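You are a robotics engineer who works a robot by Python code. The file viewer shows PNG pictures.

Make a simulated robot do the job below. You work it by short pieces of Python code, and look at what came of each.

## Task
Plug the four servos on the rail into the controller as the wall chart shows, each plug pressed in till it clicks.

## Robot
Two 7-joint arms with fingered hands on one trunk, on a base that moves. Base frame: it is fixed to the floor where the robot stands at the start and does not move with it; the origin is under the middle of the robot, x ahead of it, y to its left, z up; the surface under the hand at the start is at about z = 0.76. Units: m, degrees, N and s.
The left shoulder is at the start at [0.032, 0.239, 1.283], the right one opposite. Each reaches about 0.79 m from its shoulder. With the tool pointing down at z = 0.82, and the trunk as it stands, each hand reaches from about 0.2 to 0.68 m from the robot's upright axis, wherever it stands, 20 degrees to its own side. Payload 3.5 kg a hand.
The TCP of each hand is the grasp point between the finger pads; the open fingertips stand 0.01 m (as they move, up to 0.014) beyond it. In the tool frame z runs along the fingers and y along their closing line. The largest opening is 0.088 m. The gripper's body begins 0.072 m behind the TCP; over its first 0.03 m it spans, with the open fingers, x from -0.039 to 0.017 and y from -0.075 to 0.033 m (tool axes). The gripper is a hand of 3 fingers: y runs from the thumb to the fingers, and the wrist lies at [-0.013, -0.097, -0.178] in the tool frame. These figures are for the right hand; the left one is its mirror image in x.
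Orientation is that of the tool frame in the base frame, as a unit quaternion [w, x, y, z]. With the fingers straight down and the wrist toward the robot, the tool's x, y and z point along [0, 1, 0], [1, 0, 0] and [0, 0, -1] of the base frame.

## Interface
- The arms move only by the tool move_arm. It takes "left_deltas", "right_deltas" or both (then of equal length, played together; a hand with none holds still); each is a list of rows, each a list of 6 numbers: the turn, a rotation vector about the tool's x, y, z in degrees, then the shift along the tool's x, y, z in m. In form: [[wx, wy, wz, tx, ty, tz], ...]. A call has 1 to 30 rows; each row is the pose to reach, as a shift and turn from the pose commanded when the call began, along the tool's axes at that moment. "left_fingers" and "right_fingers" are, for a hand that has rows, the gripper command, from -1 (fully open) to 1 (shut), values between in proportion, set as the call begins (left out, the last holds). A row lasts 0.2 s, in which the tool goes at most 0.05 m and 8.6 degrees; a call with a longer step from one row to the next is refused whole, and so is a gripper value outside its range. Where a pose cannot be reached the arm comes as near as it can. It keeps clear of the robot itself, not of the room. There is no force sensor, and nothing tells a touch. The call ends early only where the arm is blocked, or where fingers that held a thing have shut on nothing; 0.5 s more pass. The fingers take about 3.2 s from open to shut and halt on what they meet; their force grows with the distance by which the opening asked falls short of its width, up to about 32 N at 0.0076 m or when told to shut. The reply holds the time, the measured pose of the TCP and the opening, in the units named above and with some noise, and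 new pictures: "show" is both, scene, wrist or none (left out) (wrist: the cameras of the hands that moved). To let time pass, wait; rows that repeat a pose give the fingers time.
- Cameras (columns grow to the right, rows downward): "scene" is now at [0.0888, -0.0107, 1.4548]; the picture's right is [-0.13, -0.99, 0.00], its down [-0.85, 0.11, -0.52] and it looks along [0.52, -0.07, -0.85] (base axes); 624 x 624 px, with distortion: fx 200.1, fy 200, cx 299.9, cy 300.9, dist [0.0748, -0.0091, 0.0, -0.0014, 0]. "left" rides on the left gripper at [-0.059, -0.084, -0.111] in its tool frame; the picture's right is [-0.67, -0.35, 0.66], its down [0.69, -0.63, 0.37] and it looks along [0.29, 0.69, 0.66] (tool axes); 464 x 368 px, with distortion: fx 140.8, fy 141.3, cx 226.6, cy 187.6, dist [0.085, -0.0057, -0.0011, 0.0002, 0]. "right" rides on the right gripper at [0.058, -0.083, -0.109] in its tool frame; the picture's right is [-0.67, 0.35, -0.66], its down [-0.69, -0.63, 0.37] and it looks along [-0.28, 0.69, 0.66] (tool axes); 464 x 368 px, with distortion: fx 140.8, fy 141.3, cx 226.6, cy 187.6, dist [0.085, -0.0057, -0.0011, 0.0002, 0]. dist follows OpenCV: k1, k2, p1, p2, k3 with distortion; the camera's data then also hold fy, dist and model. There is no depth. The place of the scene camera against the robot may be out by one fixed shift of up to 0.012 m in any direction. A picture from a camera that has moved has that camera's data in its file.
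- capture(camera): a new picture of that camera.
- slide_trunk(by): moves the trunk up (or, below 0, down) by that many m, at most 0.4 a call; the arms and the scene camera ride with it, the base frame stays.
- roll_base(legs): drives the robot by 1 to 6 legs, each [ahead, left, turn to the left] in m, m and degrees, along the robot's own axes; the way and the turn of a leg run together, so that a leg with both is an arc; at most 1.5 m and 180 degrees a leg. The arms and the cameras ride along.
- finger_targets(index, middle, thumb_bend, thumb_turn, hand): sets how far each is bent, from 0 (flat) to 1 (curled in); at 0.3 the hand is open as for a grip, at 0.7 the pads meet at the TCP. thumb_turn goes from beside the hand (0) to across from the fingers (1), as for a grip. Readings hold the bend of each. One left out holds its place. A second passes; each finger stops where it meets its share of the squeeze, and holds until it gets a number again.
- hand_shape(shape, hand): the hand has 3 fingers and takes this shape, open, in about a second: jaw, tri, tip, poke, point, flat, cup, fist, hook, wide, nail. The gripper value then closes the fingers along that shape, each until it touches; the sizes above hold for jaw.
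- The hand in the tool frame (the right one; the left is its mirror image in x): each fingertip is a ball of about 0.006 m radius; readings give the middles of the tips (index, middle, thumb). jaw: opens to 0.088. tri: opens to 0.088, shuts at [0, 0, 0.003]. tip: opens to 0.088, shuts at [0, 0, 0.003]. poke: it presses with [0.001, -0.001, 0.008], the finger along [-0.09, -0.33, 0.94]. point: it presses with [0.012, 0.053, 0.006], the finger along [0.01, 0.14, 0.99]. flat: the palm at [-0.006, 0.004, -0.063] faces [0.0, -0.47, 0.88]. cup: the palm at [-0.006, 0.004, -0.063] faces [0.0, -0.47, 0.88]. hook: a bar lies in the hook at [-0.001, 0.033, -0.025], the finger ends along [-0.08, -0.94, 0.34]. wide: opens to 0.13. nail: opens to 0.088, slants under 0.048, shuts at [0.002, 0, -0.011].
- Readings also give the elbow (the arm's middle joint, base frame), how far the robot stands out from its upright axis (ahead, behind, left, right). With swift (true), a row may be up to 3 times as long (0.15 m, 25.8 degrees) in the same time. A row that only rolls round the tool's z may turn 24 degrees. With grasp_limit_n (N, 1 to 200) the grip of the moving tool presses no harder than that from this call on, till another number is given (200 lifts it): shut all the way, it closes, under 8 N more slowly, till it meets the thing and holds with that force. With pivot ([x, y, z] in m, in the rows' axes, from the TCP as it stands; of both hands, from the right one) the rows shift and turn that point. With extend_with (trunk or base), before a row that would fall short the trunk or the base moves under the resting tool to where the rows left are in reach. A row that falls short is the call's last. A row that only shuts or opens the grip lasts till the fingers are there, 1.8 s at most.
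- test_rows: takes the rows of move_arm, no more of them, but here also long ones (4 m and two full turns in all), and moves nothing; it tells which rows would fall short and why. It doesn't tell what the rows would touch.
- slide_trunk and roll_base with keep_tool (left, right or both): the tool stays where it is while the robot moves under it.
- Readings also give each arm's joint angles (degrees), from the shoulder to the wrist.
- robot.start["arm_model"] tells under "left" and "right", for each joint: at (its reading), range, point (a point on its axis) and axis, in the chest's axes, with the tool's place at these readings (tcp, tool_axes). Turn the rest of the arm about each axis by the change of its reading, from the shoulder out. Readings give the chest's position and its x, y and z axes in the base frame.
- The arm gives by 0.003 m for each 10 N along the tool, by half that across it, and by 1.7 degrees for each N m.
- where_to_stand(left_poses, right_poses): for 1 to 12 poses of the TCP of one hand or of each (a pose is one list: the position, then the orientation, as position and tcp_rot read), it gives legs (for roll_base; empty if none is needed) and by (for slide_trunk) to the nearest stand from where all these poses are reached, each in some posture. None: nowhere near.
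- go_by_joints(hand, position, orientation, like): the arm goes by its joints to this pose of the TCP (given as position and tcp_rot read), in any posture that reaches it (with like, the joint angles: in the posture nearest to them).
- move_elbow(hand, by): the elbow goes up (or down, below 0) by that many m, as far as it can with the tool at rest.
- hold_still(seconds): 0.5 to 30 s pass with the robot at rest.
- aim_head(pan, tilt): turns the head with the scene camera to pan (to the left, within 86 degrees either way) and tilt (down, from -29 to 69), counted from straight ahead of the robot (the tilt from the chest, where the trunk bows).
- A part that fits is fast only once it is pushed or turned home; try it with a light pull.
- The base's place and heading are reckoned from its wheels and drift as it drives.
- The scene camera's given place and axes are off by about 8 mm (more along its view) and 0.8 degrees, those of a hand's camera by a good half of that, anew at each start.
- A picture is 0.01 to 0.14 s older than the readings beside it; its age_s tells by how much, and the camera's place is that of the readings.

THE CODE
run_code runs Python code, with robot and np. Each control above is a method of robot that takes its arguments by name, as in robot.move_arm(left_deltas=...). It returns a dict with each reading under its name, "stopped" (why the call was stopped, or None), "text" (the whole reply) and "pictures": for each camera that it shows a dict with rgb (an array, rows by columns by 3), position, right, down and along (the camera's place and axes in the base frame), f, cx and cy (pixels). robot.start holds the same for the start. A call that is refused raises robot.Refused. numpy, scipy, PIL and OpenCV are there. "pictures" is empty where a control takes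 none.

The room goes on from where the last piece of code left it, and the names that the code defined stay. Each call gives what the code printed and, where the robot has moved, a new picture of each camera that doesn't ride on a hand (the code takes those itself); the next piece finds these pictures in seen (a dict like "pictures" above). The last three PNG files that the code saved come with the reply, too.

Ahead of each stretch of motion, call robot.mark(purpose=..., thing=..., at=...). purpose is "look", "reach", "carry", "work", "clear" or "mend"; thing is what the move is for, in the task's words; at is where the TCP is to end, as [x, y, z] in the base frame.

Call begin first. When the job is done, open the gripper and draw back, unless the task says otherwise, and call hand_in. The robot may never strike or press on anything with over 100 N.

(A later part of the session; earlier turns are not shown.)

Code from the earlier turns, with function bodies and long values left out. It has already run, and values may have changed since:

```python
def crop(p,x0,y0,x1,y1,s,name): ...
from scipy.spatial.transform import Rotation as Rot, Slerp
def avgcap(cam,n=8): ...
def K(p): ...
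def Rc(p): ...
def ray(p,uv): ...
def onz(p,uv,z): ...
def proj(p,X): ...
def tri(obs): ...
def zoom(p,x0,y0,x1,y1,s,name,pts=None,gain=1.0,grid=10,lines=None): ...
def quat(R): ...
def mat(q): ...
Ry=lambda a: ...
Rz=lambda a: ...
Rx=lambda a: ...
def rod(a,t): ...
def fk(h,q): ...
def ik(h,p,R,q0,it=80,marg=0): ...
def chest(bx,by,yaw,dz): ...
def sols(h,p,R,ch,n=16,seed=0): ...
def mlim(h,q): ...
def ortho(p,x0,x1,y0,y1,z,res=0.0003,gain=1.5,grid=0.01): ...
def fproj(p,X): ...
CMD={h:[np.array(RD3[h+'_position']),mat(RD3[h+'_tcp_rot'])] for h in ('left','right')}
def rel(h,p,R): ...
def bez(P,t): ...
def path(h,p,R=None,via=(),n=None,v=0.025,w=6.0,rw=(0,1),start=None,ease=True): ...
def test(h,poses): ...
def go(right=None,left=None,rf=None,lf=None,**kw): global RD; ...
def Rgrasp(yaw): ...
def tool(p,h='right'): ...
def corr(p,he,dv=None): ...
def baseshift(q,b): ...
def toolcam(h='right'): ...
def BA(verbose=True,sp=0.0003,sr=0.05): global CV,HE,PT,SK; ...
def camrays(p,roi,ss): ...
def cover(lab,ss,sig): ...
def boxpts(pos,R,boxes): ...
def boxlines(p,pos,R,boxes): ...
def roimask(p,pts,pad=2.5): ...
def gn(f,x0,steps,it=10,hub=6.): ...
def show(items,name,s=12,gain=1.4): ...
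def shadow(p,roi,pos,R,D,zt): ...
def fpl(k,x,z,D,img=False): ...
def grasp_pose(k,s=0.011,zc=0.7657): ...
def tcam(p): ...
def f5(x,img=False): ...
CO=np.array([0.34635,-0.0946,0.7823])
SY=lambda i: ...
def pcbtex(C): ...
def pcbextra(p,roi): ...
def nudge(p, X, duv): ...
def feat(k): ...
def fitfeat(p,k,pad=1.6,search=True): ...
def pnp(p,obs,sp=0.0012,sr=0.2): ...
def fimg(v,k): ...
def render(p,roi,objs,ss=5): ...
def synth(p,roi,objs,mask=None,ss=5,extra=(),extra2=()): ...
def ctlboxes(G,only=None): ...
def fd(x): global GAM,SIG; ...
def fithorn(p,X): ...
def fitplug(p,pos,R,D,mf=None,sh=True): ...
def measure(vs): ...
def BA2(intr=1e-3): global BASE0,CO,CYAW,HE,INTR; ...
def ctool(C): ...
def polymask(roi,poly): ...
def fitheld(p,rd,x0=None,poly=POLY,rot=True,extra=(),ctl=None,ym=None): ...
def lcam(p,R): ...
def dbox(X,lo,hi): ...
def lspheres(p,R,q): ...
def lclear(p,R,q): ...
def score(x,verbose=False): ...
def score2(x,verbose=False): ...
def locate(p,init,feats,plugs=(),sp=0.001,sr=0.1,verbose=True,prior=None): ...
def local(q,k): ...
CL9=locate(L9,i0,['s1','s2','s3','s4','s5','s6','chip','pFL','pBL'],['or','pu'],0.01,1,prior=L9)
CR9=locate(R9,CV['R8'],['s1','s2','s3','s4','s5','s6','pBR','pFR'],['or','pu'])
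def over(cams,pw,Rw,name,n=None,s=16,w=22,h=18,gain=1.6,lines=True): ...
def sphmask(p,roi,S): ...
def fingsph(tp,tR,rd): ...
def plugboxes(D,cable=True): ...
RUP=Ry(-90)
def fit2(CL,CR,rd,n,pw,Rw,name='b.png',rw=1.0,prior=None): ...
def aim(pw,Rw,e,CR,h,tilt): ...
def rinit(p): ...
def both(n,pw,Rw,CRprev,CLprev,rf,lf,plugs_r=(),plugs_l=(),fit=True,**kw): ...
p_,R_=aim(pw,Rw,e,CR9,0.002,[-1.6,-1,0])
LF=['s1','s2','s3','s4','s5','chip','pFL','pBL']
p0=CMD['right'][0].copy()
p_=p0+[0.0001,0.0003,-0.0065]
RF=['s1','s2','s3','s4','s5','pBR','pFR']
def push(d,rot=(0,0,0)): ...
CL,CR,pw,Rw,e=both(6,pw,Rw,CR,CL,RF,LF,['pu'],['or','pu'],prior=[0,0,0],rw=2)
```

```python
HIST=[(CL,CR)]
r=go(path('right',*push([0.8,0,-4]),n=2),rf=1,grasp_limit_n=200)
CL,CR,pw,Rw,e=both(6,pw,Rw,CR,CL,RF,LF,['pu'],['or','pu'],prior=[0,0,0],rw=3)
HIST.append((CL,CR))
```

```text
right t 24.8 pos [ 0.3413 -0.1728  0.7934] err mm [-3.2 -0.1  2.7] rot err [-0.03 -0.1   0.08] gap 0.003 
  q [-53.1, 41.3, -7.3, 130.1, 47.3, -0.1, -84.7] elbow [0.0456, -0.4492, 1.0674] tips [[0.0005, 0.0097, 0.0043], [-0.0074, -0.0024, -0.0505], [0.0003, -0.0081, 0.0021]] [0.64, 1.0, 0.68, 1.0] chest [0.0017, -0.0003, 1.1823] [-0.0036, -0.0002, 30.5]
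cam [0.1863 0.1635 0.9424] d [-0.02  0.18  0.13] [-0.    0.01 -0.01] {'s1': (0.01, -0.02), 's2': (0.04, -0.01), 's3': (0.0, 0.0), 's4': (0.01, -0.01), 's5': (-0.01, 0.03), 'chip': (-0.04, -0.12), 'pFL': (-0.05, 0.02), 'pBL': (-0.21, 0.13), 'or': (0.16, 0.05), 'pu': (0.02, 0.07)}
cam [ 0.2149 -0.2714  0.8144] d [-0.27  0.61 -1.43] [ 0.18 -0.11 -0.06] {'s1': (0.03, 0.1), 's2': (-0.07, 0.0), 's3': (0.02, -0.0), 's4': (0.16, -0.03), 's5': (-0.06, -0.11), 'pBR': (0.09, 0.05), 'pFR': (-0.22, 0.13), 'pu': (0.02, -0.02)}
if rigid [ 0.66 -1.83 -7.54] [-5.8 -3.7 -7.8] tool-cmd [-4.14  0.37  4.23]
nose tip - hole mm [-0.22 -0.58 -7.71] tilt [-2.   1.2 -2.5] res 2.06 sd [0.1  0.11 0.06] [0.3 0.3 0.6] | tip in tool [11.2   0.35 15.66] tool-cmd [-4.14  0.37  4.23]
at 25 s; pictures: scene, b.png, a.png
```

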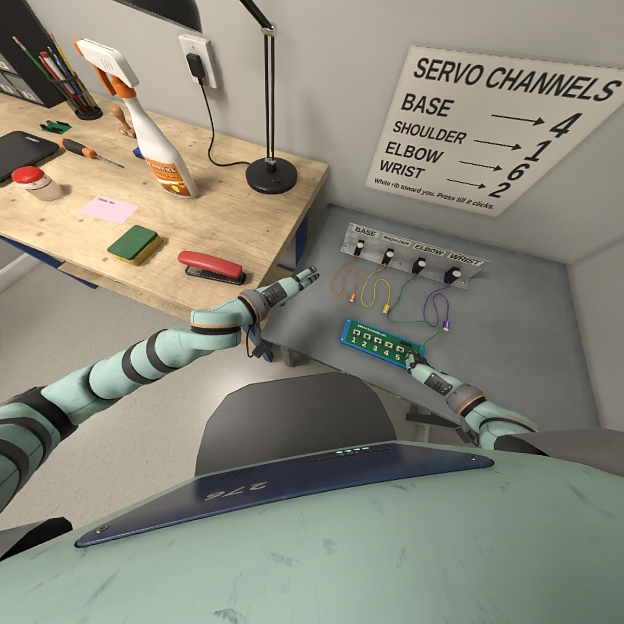

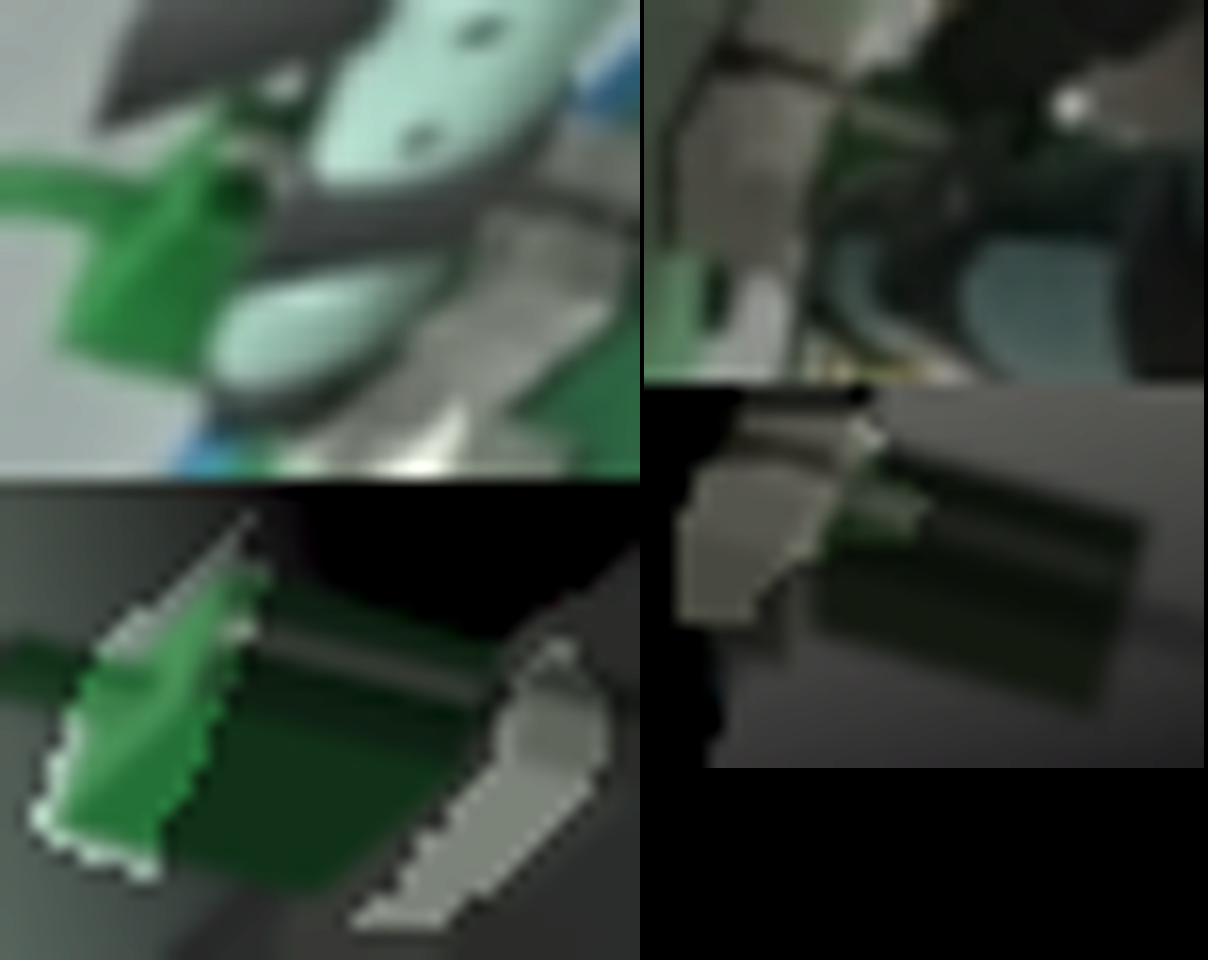

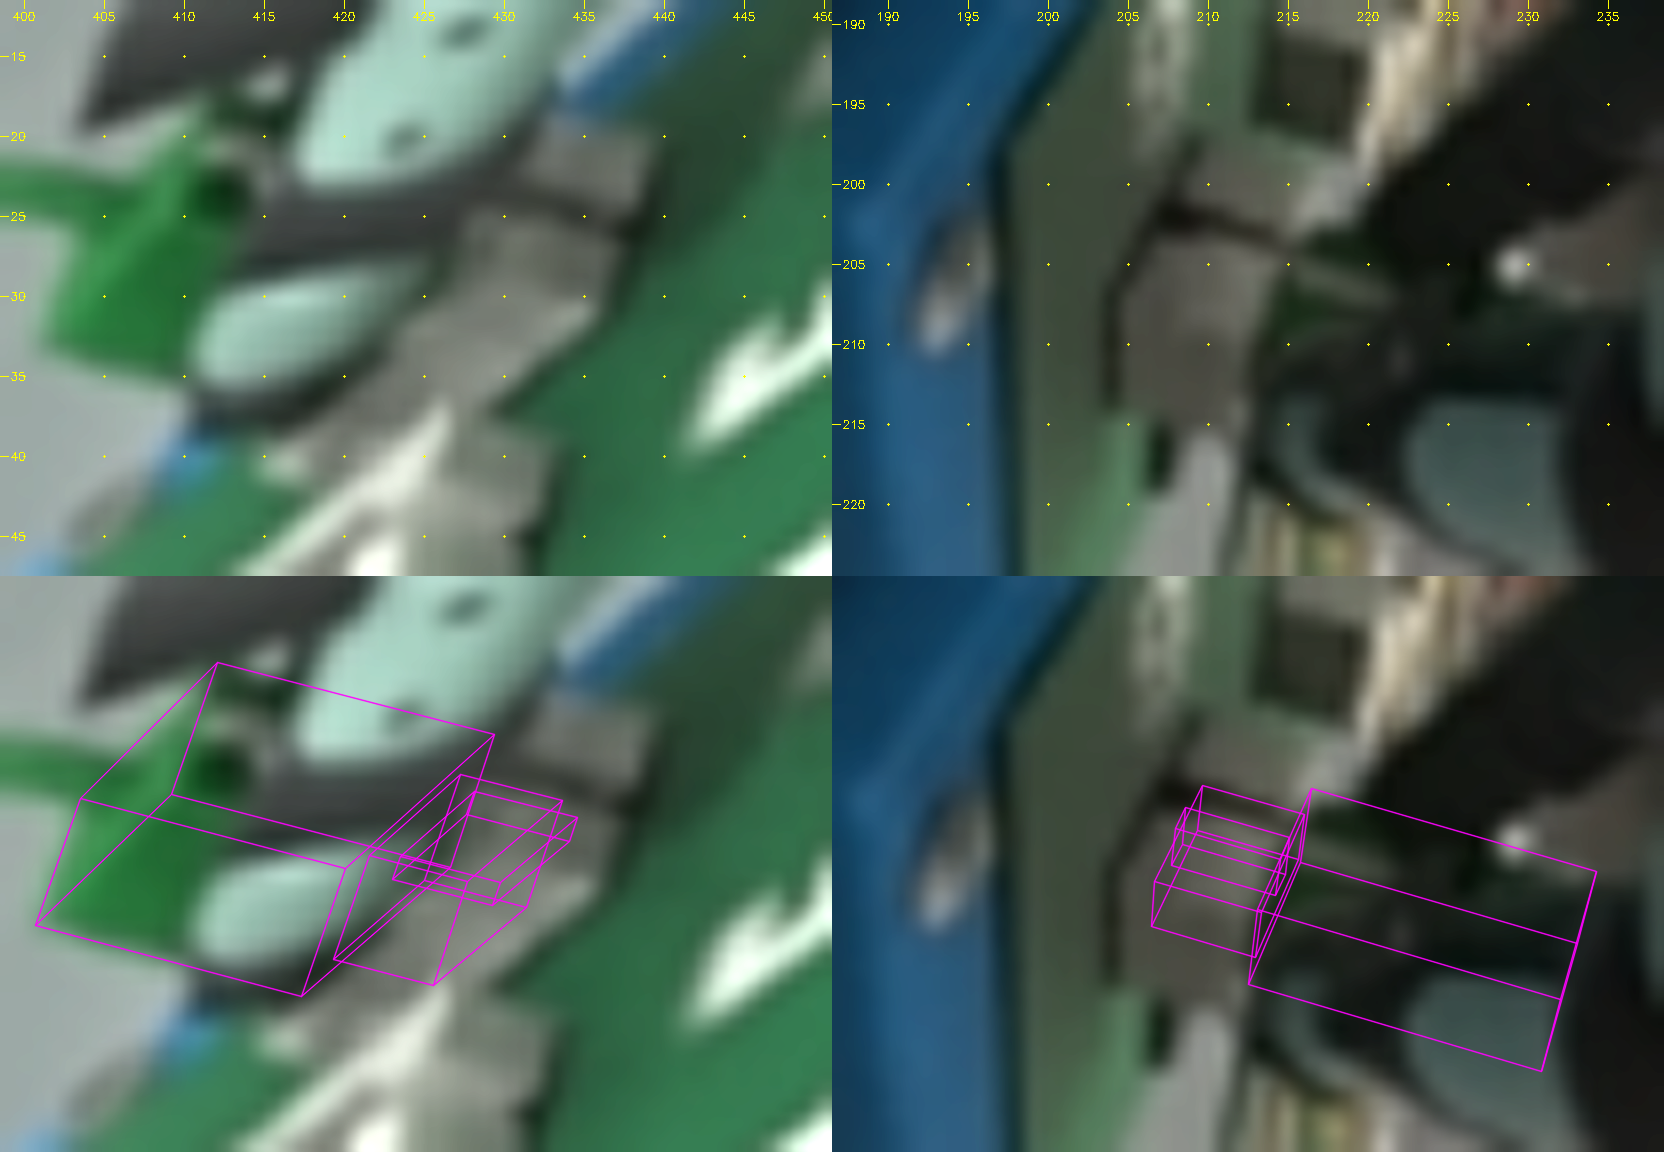

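```python
r=go(path('right',*push([0.4,0,-2]),n=2))
CL,CR,pw,Rw,e=both(6,pw,Rw,CR,CL,RF,LF,['pu'],['or','pu'],prior=[0,0,0],rw=3)
HIST.append((CL,CR))
```

```text
right t 25.4 pos [ 0.3415 -0.1729  0.793 ] err mm [-3.4 -0.2  4.3] rot err [-0.03 -0.1   0.08] gap 0.003 
  q [-53.0, 41.6, -7.4, 129.8, 47.3, 0.2, -84.7] elbow [0.0436, -0.4488, 1.0661] tips [[0.0005, 0.0097, 0.0043], [-0.0074, -0.0024, -0.0505], [0.0003, -0.0081, 0.0021]] [0.64, 1.0, 0.68, 1.0] chest [0.0001, 0.0008, 1.1818] [-0.0036, -0.0002, 30.5]
cam [0.1859 0.1637 0.9424] d [-0.44  0.16  0.02] [ 0.01 -0.06  0.  ] {'s1': (0.02, -0.02), 's2': (0.02, 0.01), 's3': (0.08, -0.03), 's4': (-0.03, 0.03), 's5': (0.01, -0.02), 'chip': (-0.13, -0.03), 'pFL': (-0.13, 0.06), 'pBL': (-0.19, 0.1), 'or': (0.1, -0.0), 'pu': (-0.07, 0.17)}
cam [ 0.2148 -0.2716  0.814 ] d [-2.08  0.32  0.07] [ 0.03 -0.06 -0.07] {'s1': (-0.17, 0.12), 's2': (-0.01, 0.05), 's3': (0.11, -0.07), 's4': (0.29, -0.03), 's5': (-0.03, -0.2), 'pBR': (-0.03, -0.04), 'pFR': (-0.23, 0.76), 'pu': (-0.02, 0.05)}
if rigid [-0.35 -0.76 -8.18] [-2.1  1.2 -2.5] tool-cmd [-4.67  0.2   5.76]
nose tip - hole mm [-0.61 -1.04 -8.13] tilt [-2.4  1.2 -3.6] res 2.31 sd [0.11 0.12 0.07] [0.3 0.3 0.7] | tip in tool [11.32  0.08 15.41] tool-cmd [-4.67  0.2   5.76]
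at 25 s; pictures: scene, b.png, a.png
```

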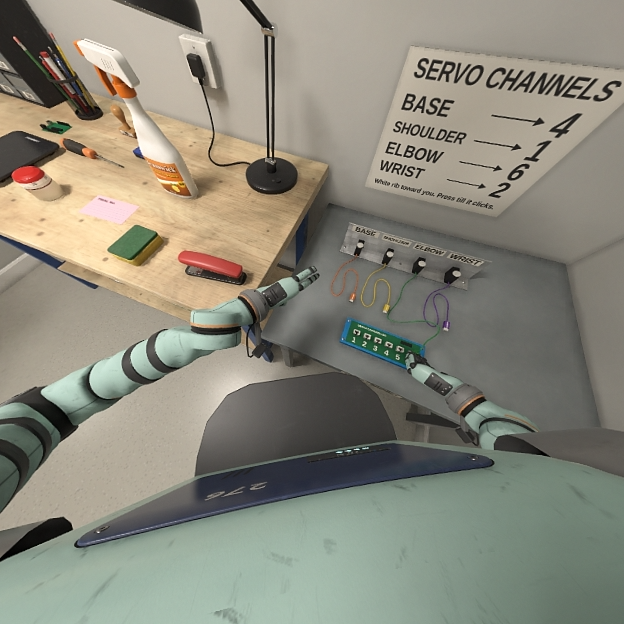

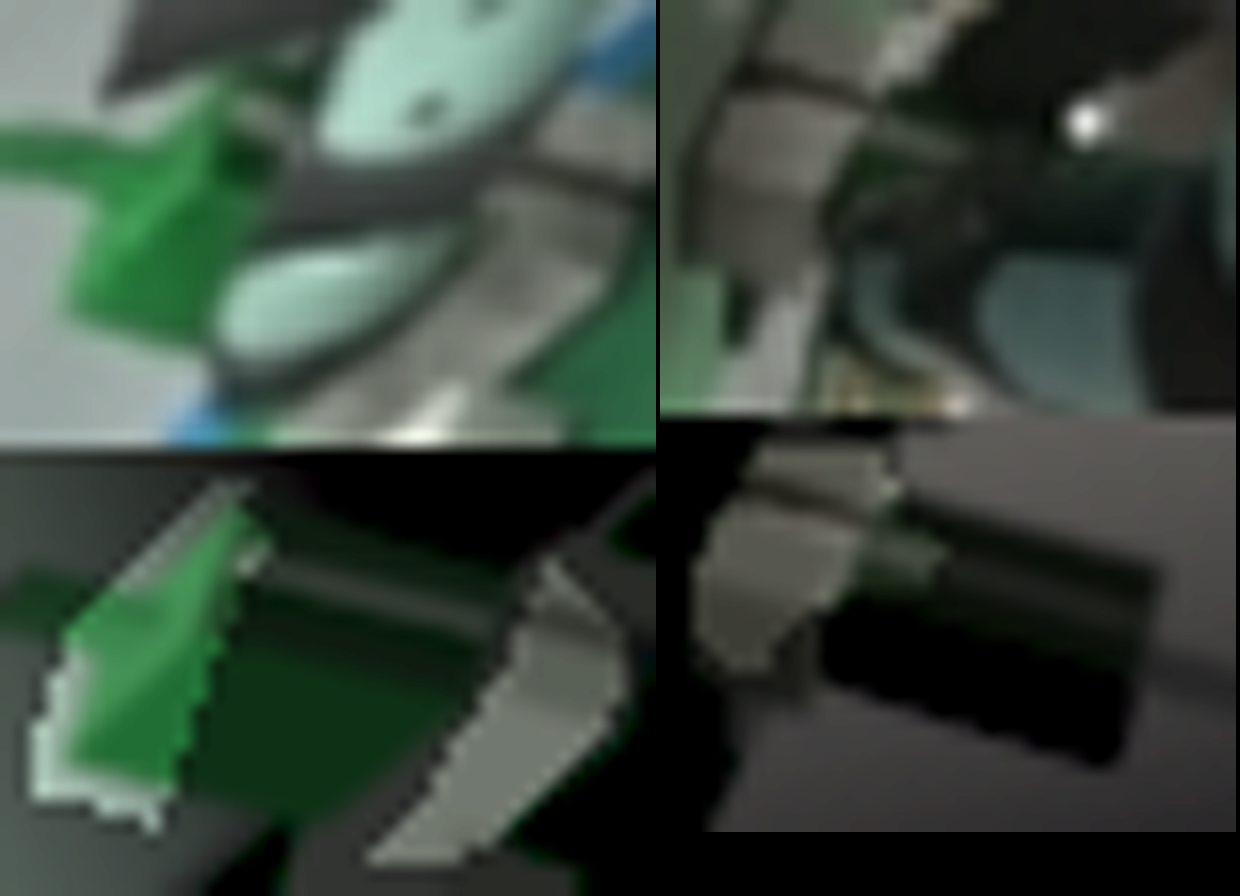

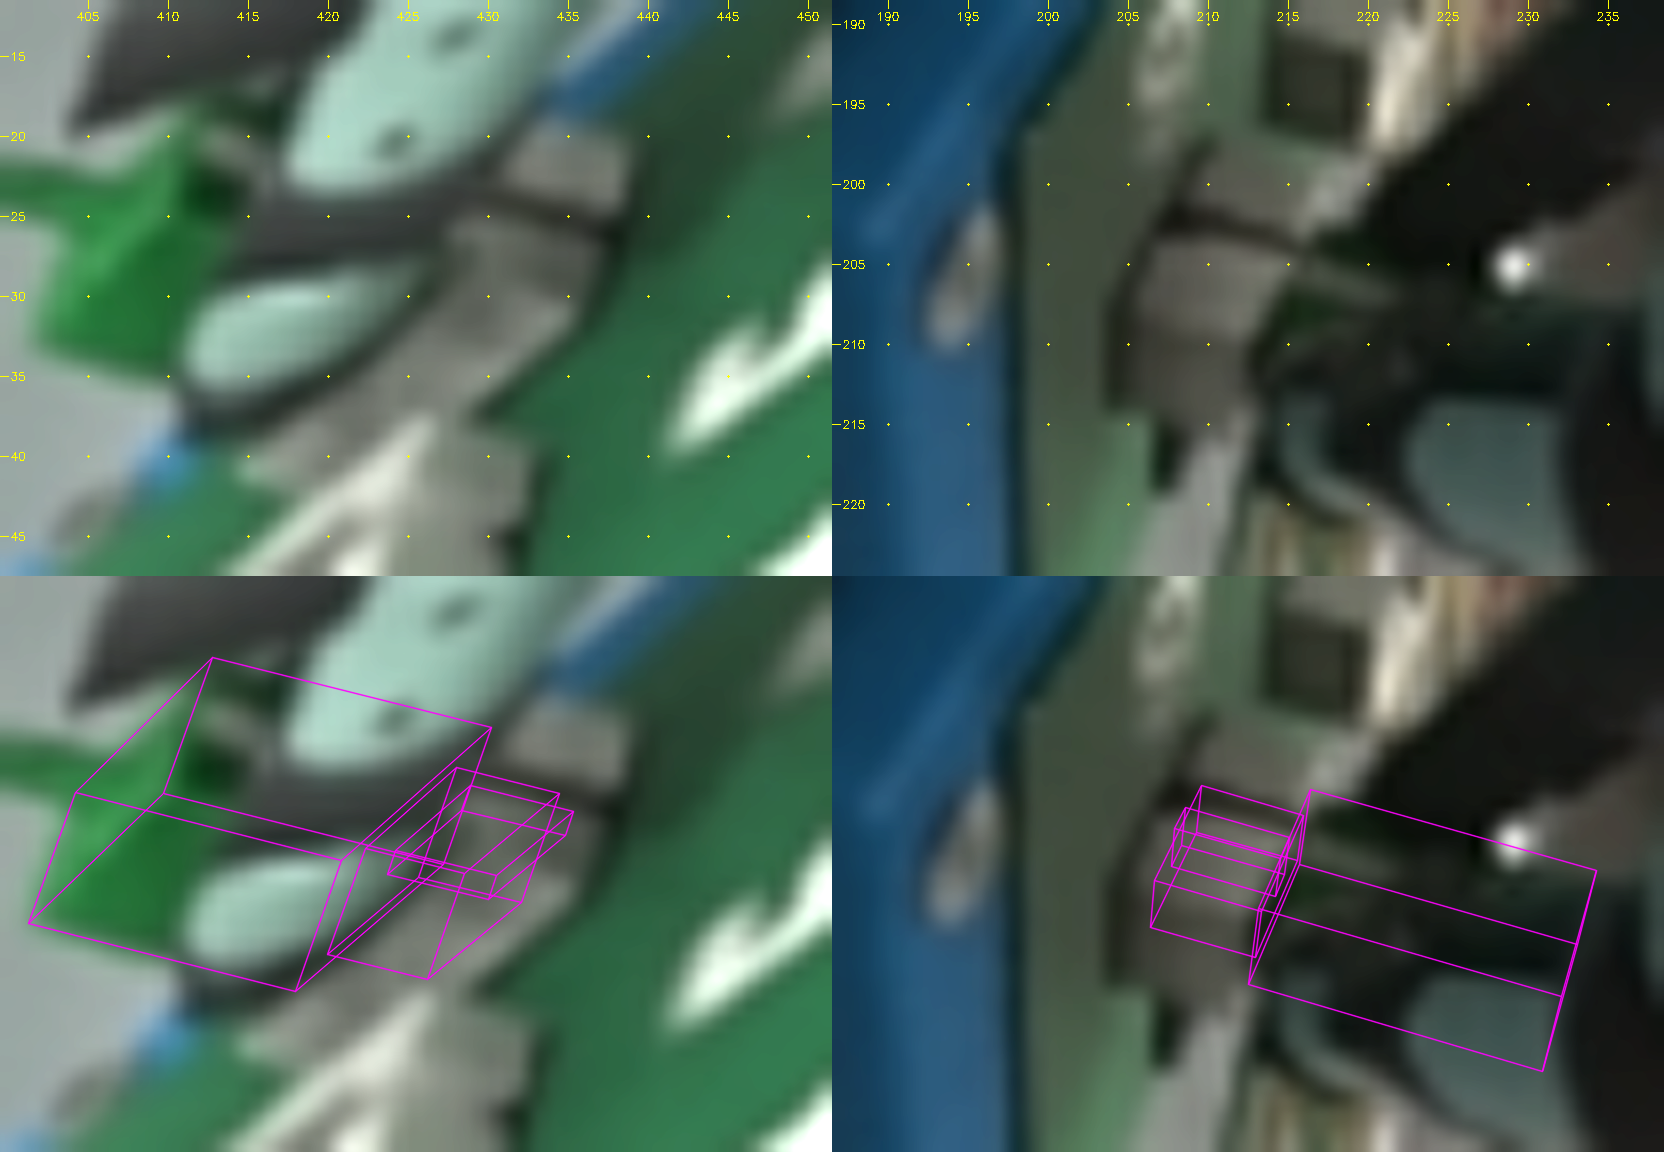

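```python
r=go(path('right',*push([-2.0,0,7]),n=4))
CL,CR,pw,Rw,e=both(6,pw,Rw,CR,CL,RF,LF,['pu'],['or','pu'],prior=[0,0,0],rw=3)
HIST.append((CL,CR))
```

```text
right t 26.7 pos [ 0.3403 -0.1735  0.7969] err mm [-2.6 -0.8  1.2] rot err [-0.14 -0.1   0.04] gap 0.0028 
  q [-53.6, 41.1, -6.9, 130.8, 47.2, -0.8, -84.4] elbow [0.0397, -0.4484, 1.068] tips [[0.0014, 0.0102, 0.004], [-0.0074, -0.0024, -0.0505], [0.0017, -0.0082, 0.0017]] [0.64, 1.0, 0.68, 1.0] chest [0.0018, 0.0004, 1.1822] [-0.0035, -0.0003, 30.5]
cam [0.1869 0.163  0.9423] d [ 1.07 -0.7  -0.09] [0.06 0.02 0.04] {'s1': (0.01, -0.0), 's2': (0.01, -0.01), 's3': (0.06, -0.04), 's4': (0.0, -0.01), 's5': (-0.0, 0.03), 'chip': (-0.1, 0.02), 'pFL': (-0.19, 0.03), 'pBL': (-0.09, 0.05), 'or': (0.24, 0.09), 'pu': (0.02, 0.04)}
cam [ 0.2153 -0.2719  0.8178] d [-0.46 -0.47  0.86] [-0.02  0.05 -0.03] {'s1': (-0.08, 0.0), 's2': (-0.05, 0.04), 's3': (0.08, -0.02), 's4': (0.14, 0.0), 's5': (-0.02, -0.09), 'pBR': (-0.04, 0.05), 'pFR': (-0.05, 0.18), 'pu': (-0.1, -0.03)}
if rigid [-0.59 -1.2  -5.36] [-2.6  1.5 -3.4] tool-cmd [-2.54  0.08  1.56]
nose tip - hole mm [-1.83 -2.52 -7.87] tilt [ -3.    2.  -16.1] res 2.3 sd [0.07 0.08 0.04] [0.2 0.2 0.7] | tip in tool [14.   -1.37 15.95] tool-cmd [-2.54  0.08  1.56]
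at 27 s; pictures: scene, b.png, a.png
```

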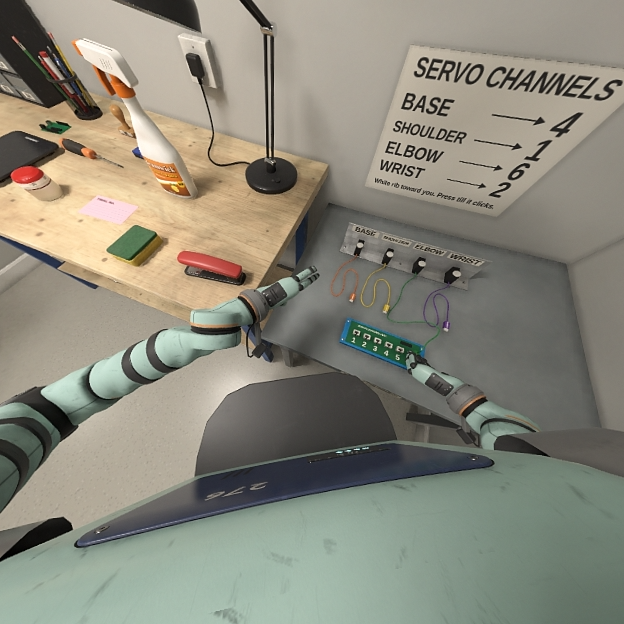

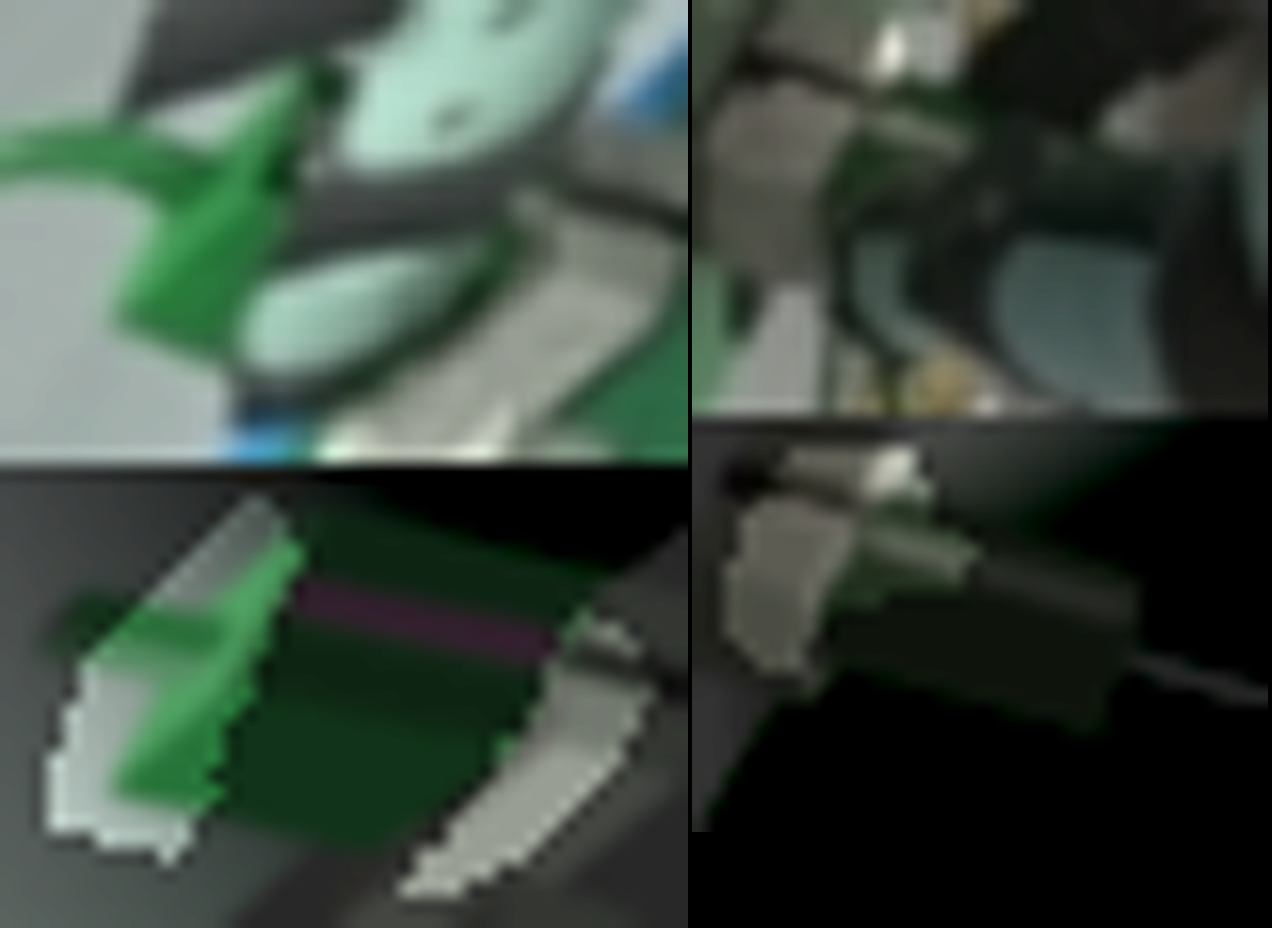

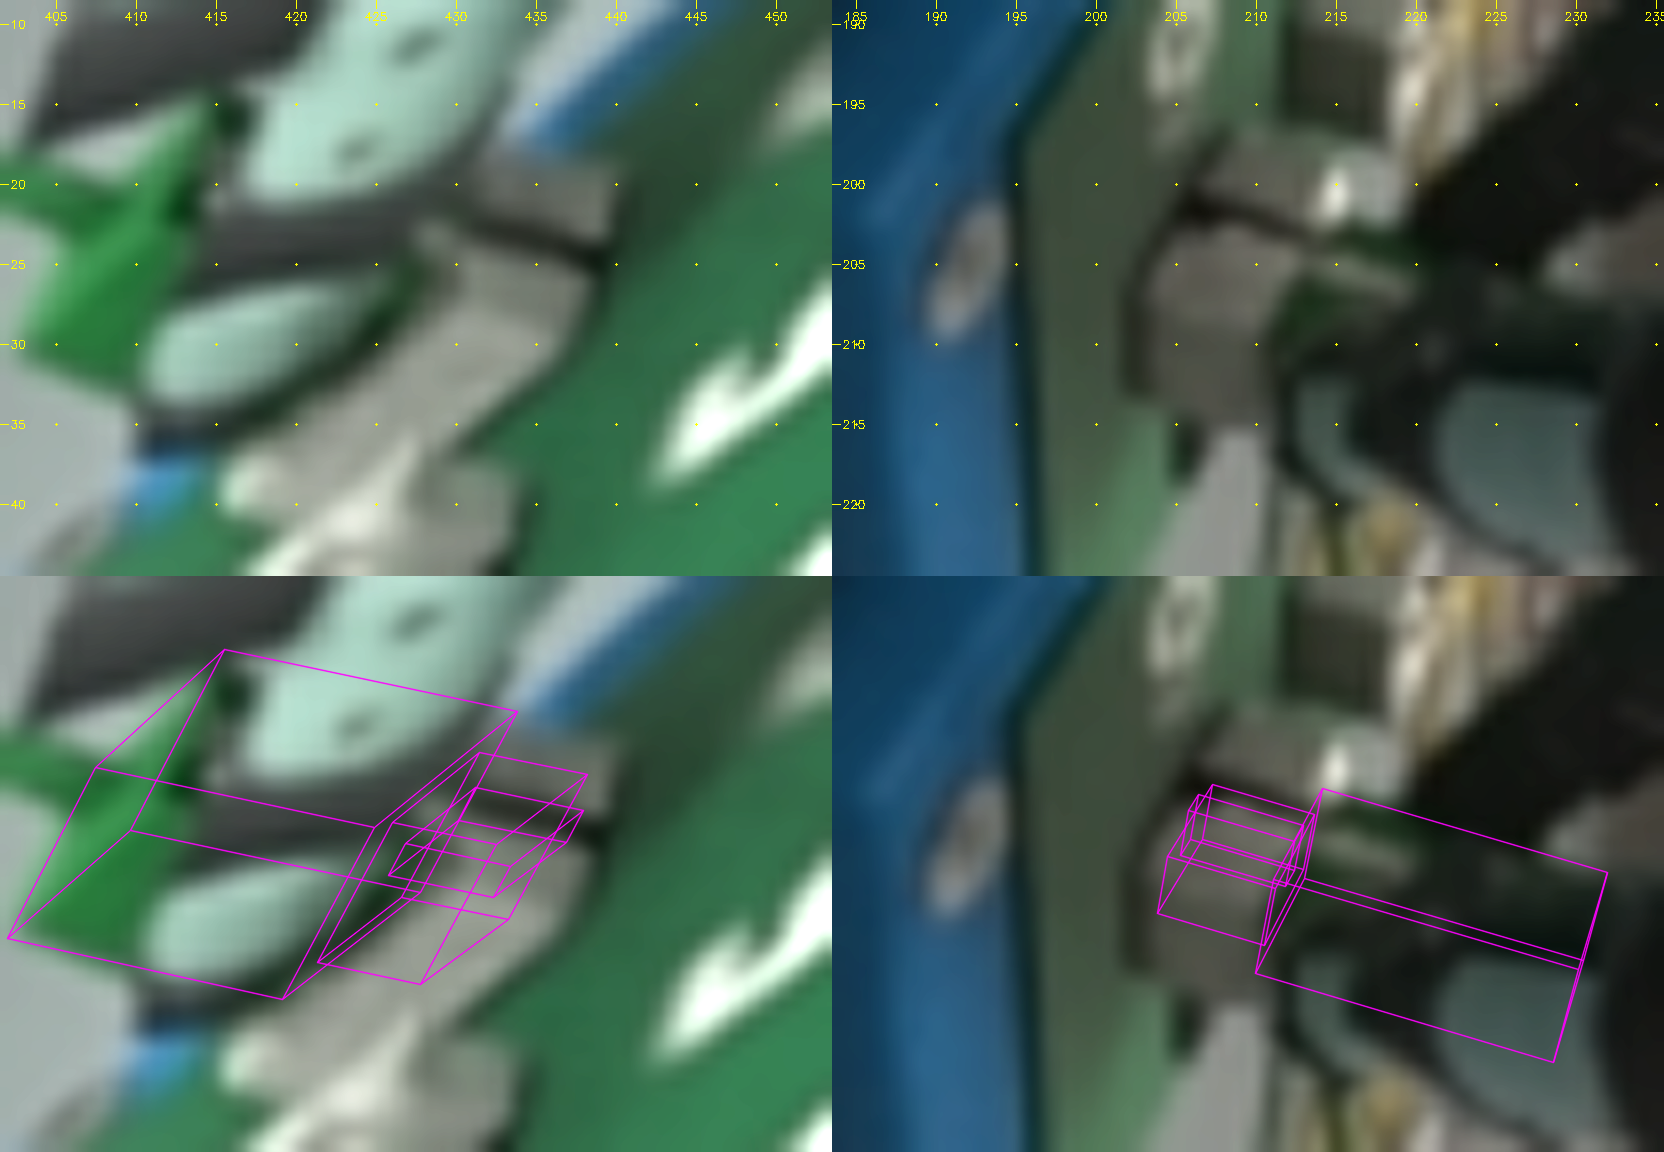

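```python
r=go(path('right',*push([0.2,0.3,1.6]),n=2))
CL,CR,pw,Rw,e=both(6,CO+[0,SY(6),-0.0005],RUP,CR,CL,RF,LF,['pu'],['or','pu'],prior=[0,0,0],rw=8)
HIST.append((CL,CR))
S3=avgcap('scene',6);zoom(S3,320,230,470,380,8,'c.png')
```

```text
right t 27.4 pos [ 0.3431 -0.1735  0.7982] err mm [ 0.  -1.1  0.9] rot err [-0.14 -0.    0.04] gap 0.0032 
  q [-53.6, 41.3, -6.6, 130.9, 47.4, -1.0, -84.1] elbow [0.0365, -0.4515, 1.0678] tips [[-0.0003, 0.0107, 0.0037], [-0.0074, -0.0024, -0.0505], [0.0032, -0.0092, 0.0024]] [0.65, 1.0, 0.68, 1.0] chest [0.0015, 0.0003, 1.1822] [-0.0036, -0.0003, 30.5]
cam [0.1872 0.1627 0.9421] d [ 0.28 -0.24 -0.13] [-0.02  0.05 -0.03] {'s1': (0.02, 0.01), 's2': (-0.0, -0.0), 's3': (0.11, -0.05), 's4': (-0.02, -0.03), 's5': (-0.02, 0.02), 'chip': (-0.07, -0.02), 'pFL': (-0.23, 0.13), 'pBL': (-0.03, 0.03), 'or': (0.16, 0.04), 'pu': (-0.02, 0.26)}
cam [ 0.2161 -0.2728  0.8181] d [-0.44 -0.24  0.  ] [ 0.11 -0.06 -0.  ] {'s1': (-0.02, 0.03), 's2': (-0.02, 0.05), 's3': (0.01, -0.09), 's4': (0.1, -0.01), 's5': (-0.01, -0.01), 'pBR': (-0.01, 0.09), 'pFR': (-0.13, 0.02), 'pu': (0.01, -0.06)}
if rigid [ 0.81 -0.66 -7.7 ] [ 0.1 -0.1  0.1] tool-cmd [-1.97 -0.92  0.75]
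nose tip - hole mm [-0.34 -1.44 -7.95] tilt [  3.1   1.3 -10.4] res 2.38 sd [0.08 0.08 0.07] [0.3 0.3 0.7] | tip in tool [14.31  0.3  17.14] tool-cmd [-1.97 -0.92  0.75]
at 27 s; pictures: scene, b.png, a.png, c.png
```

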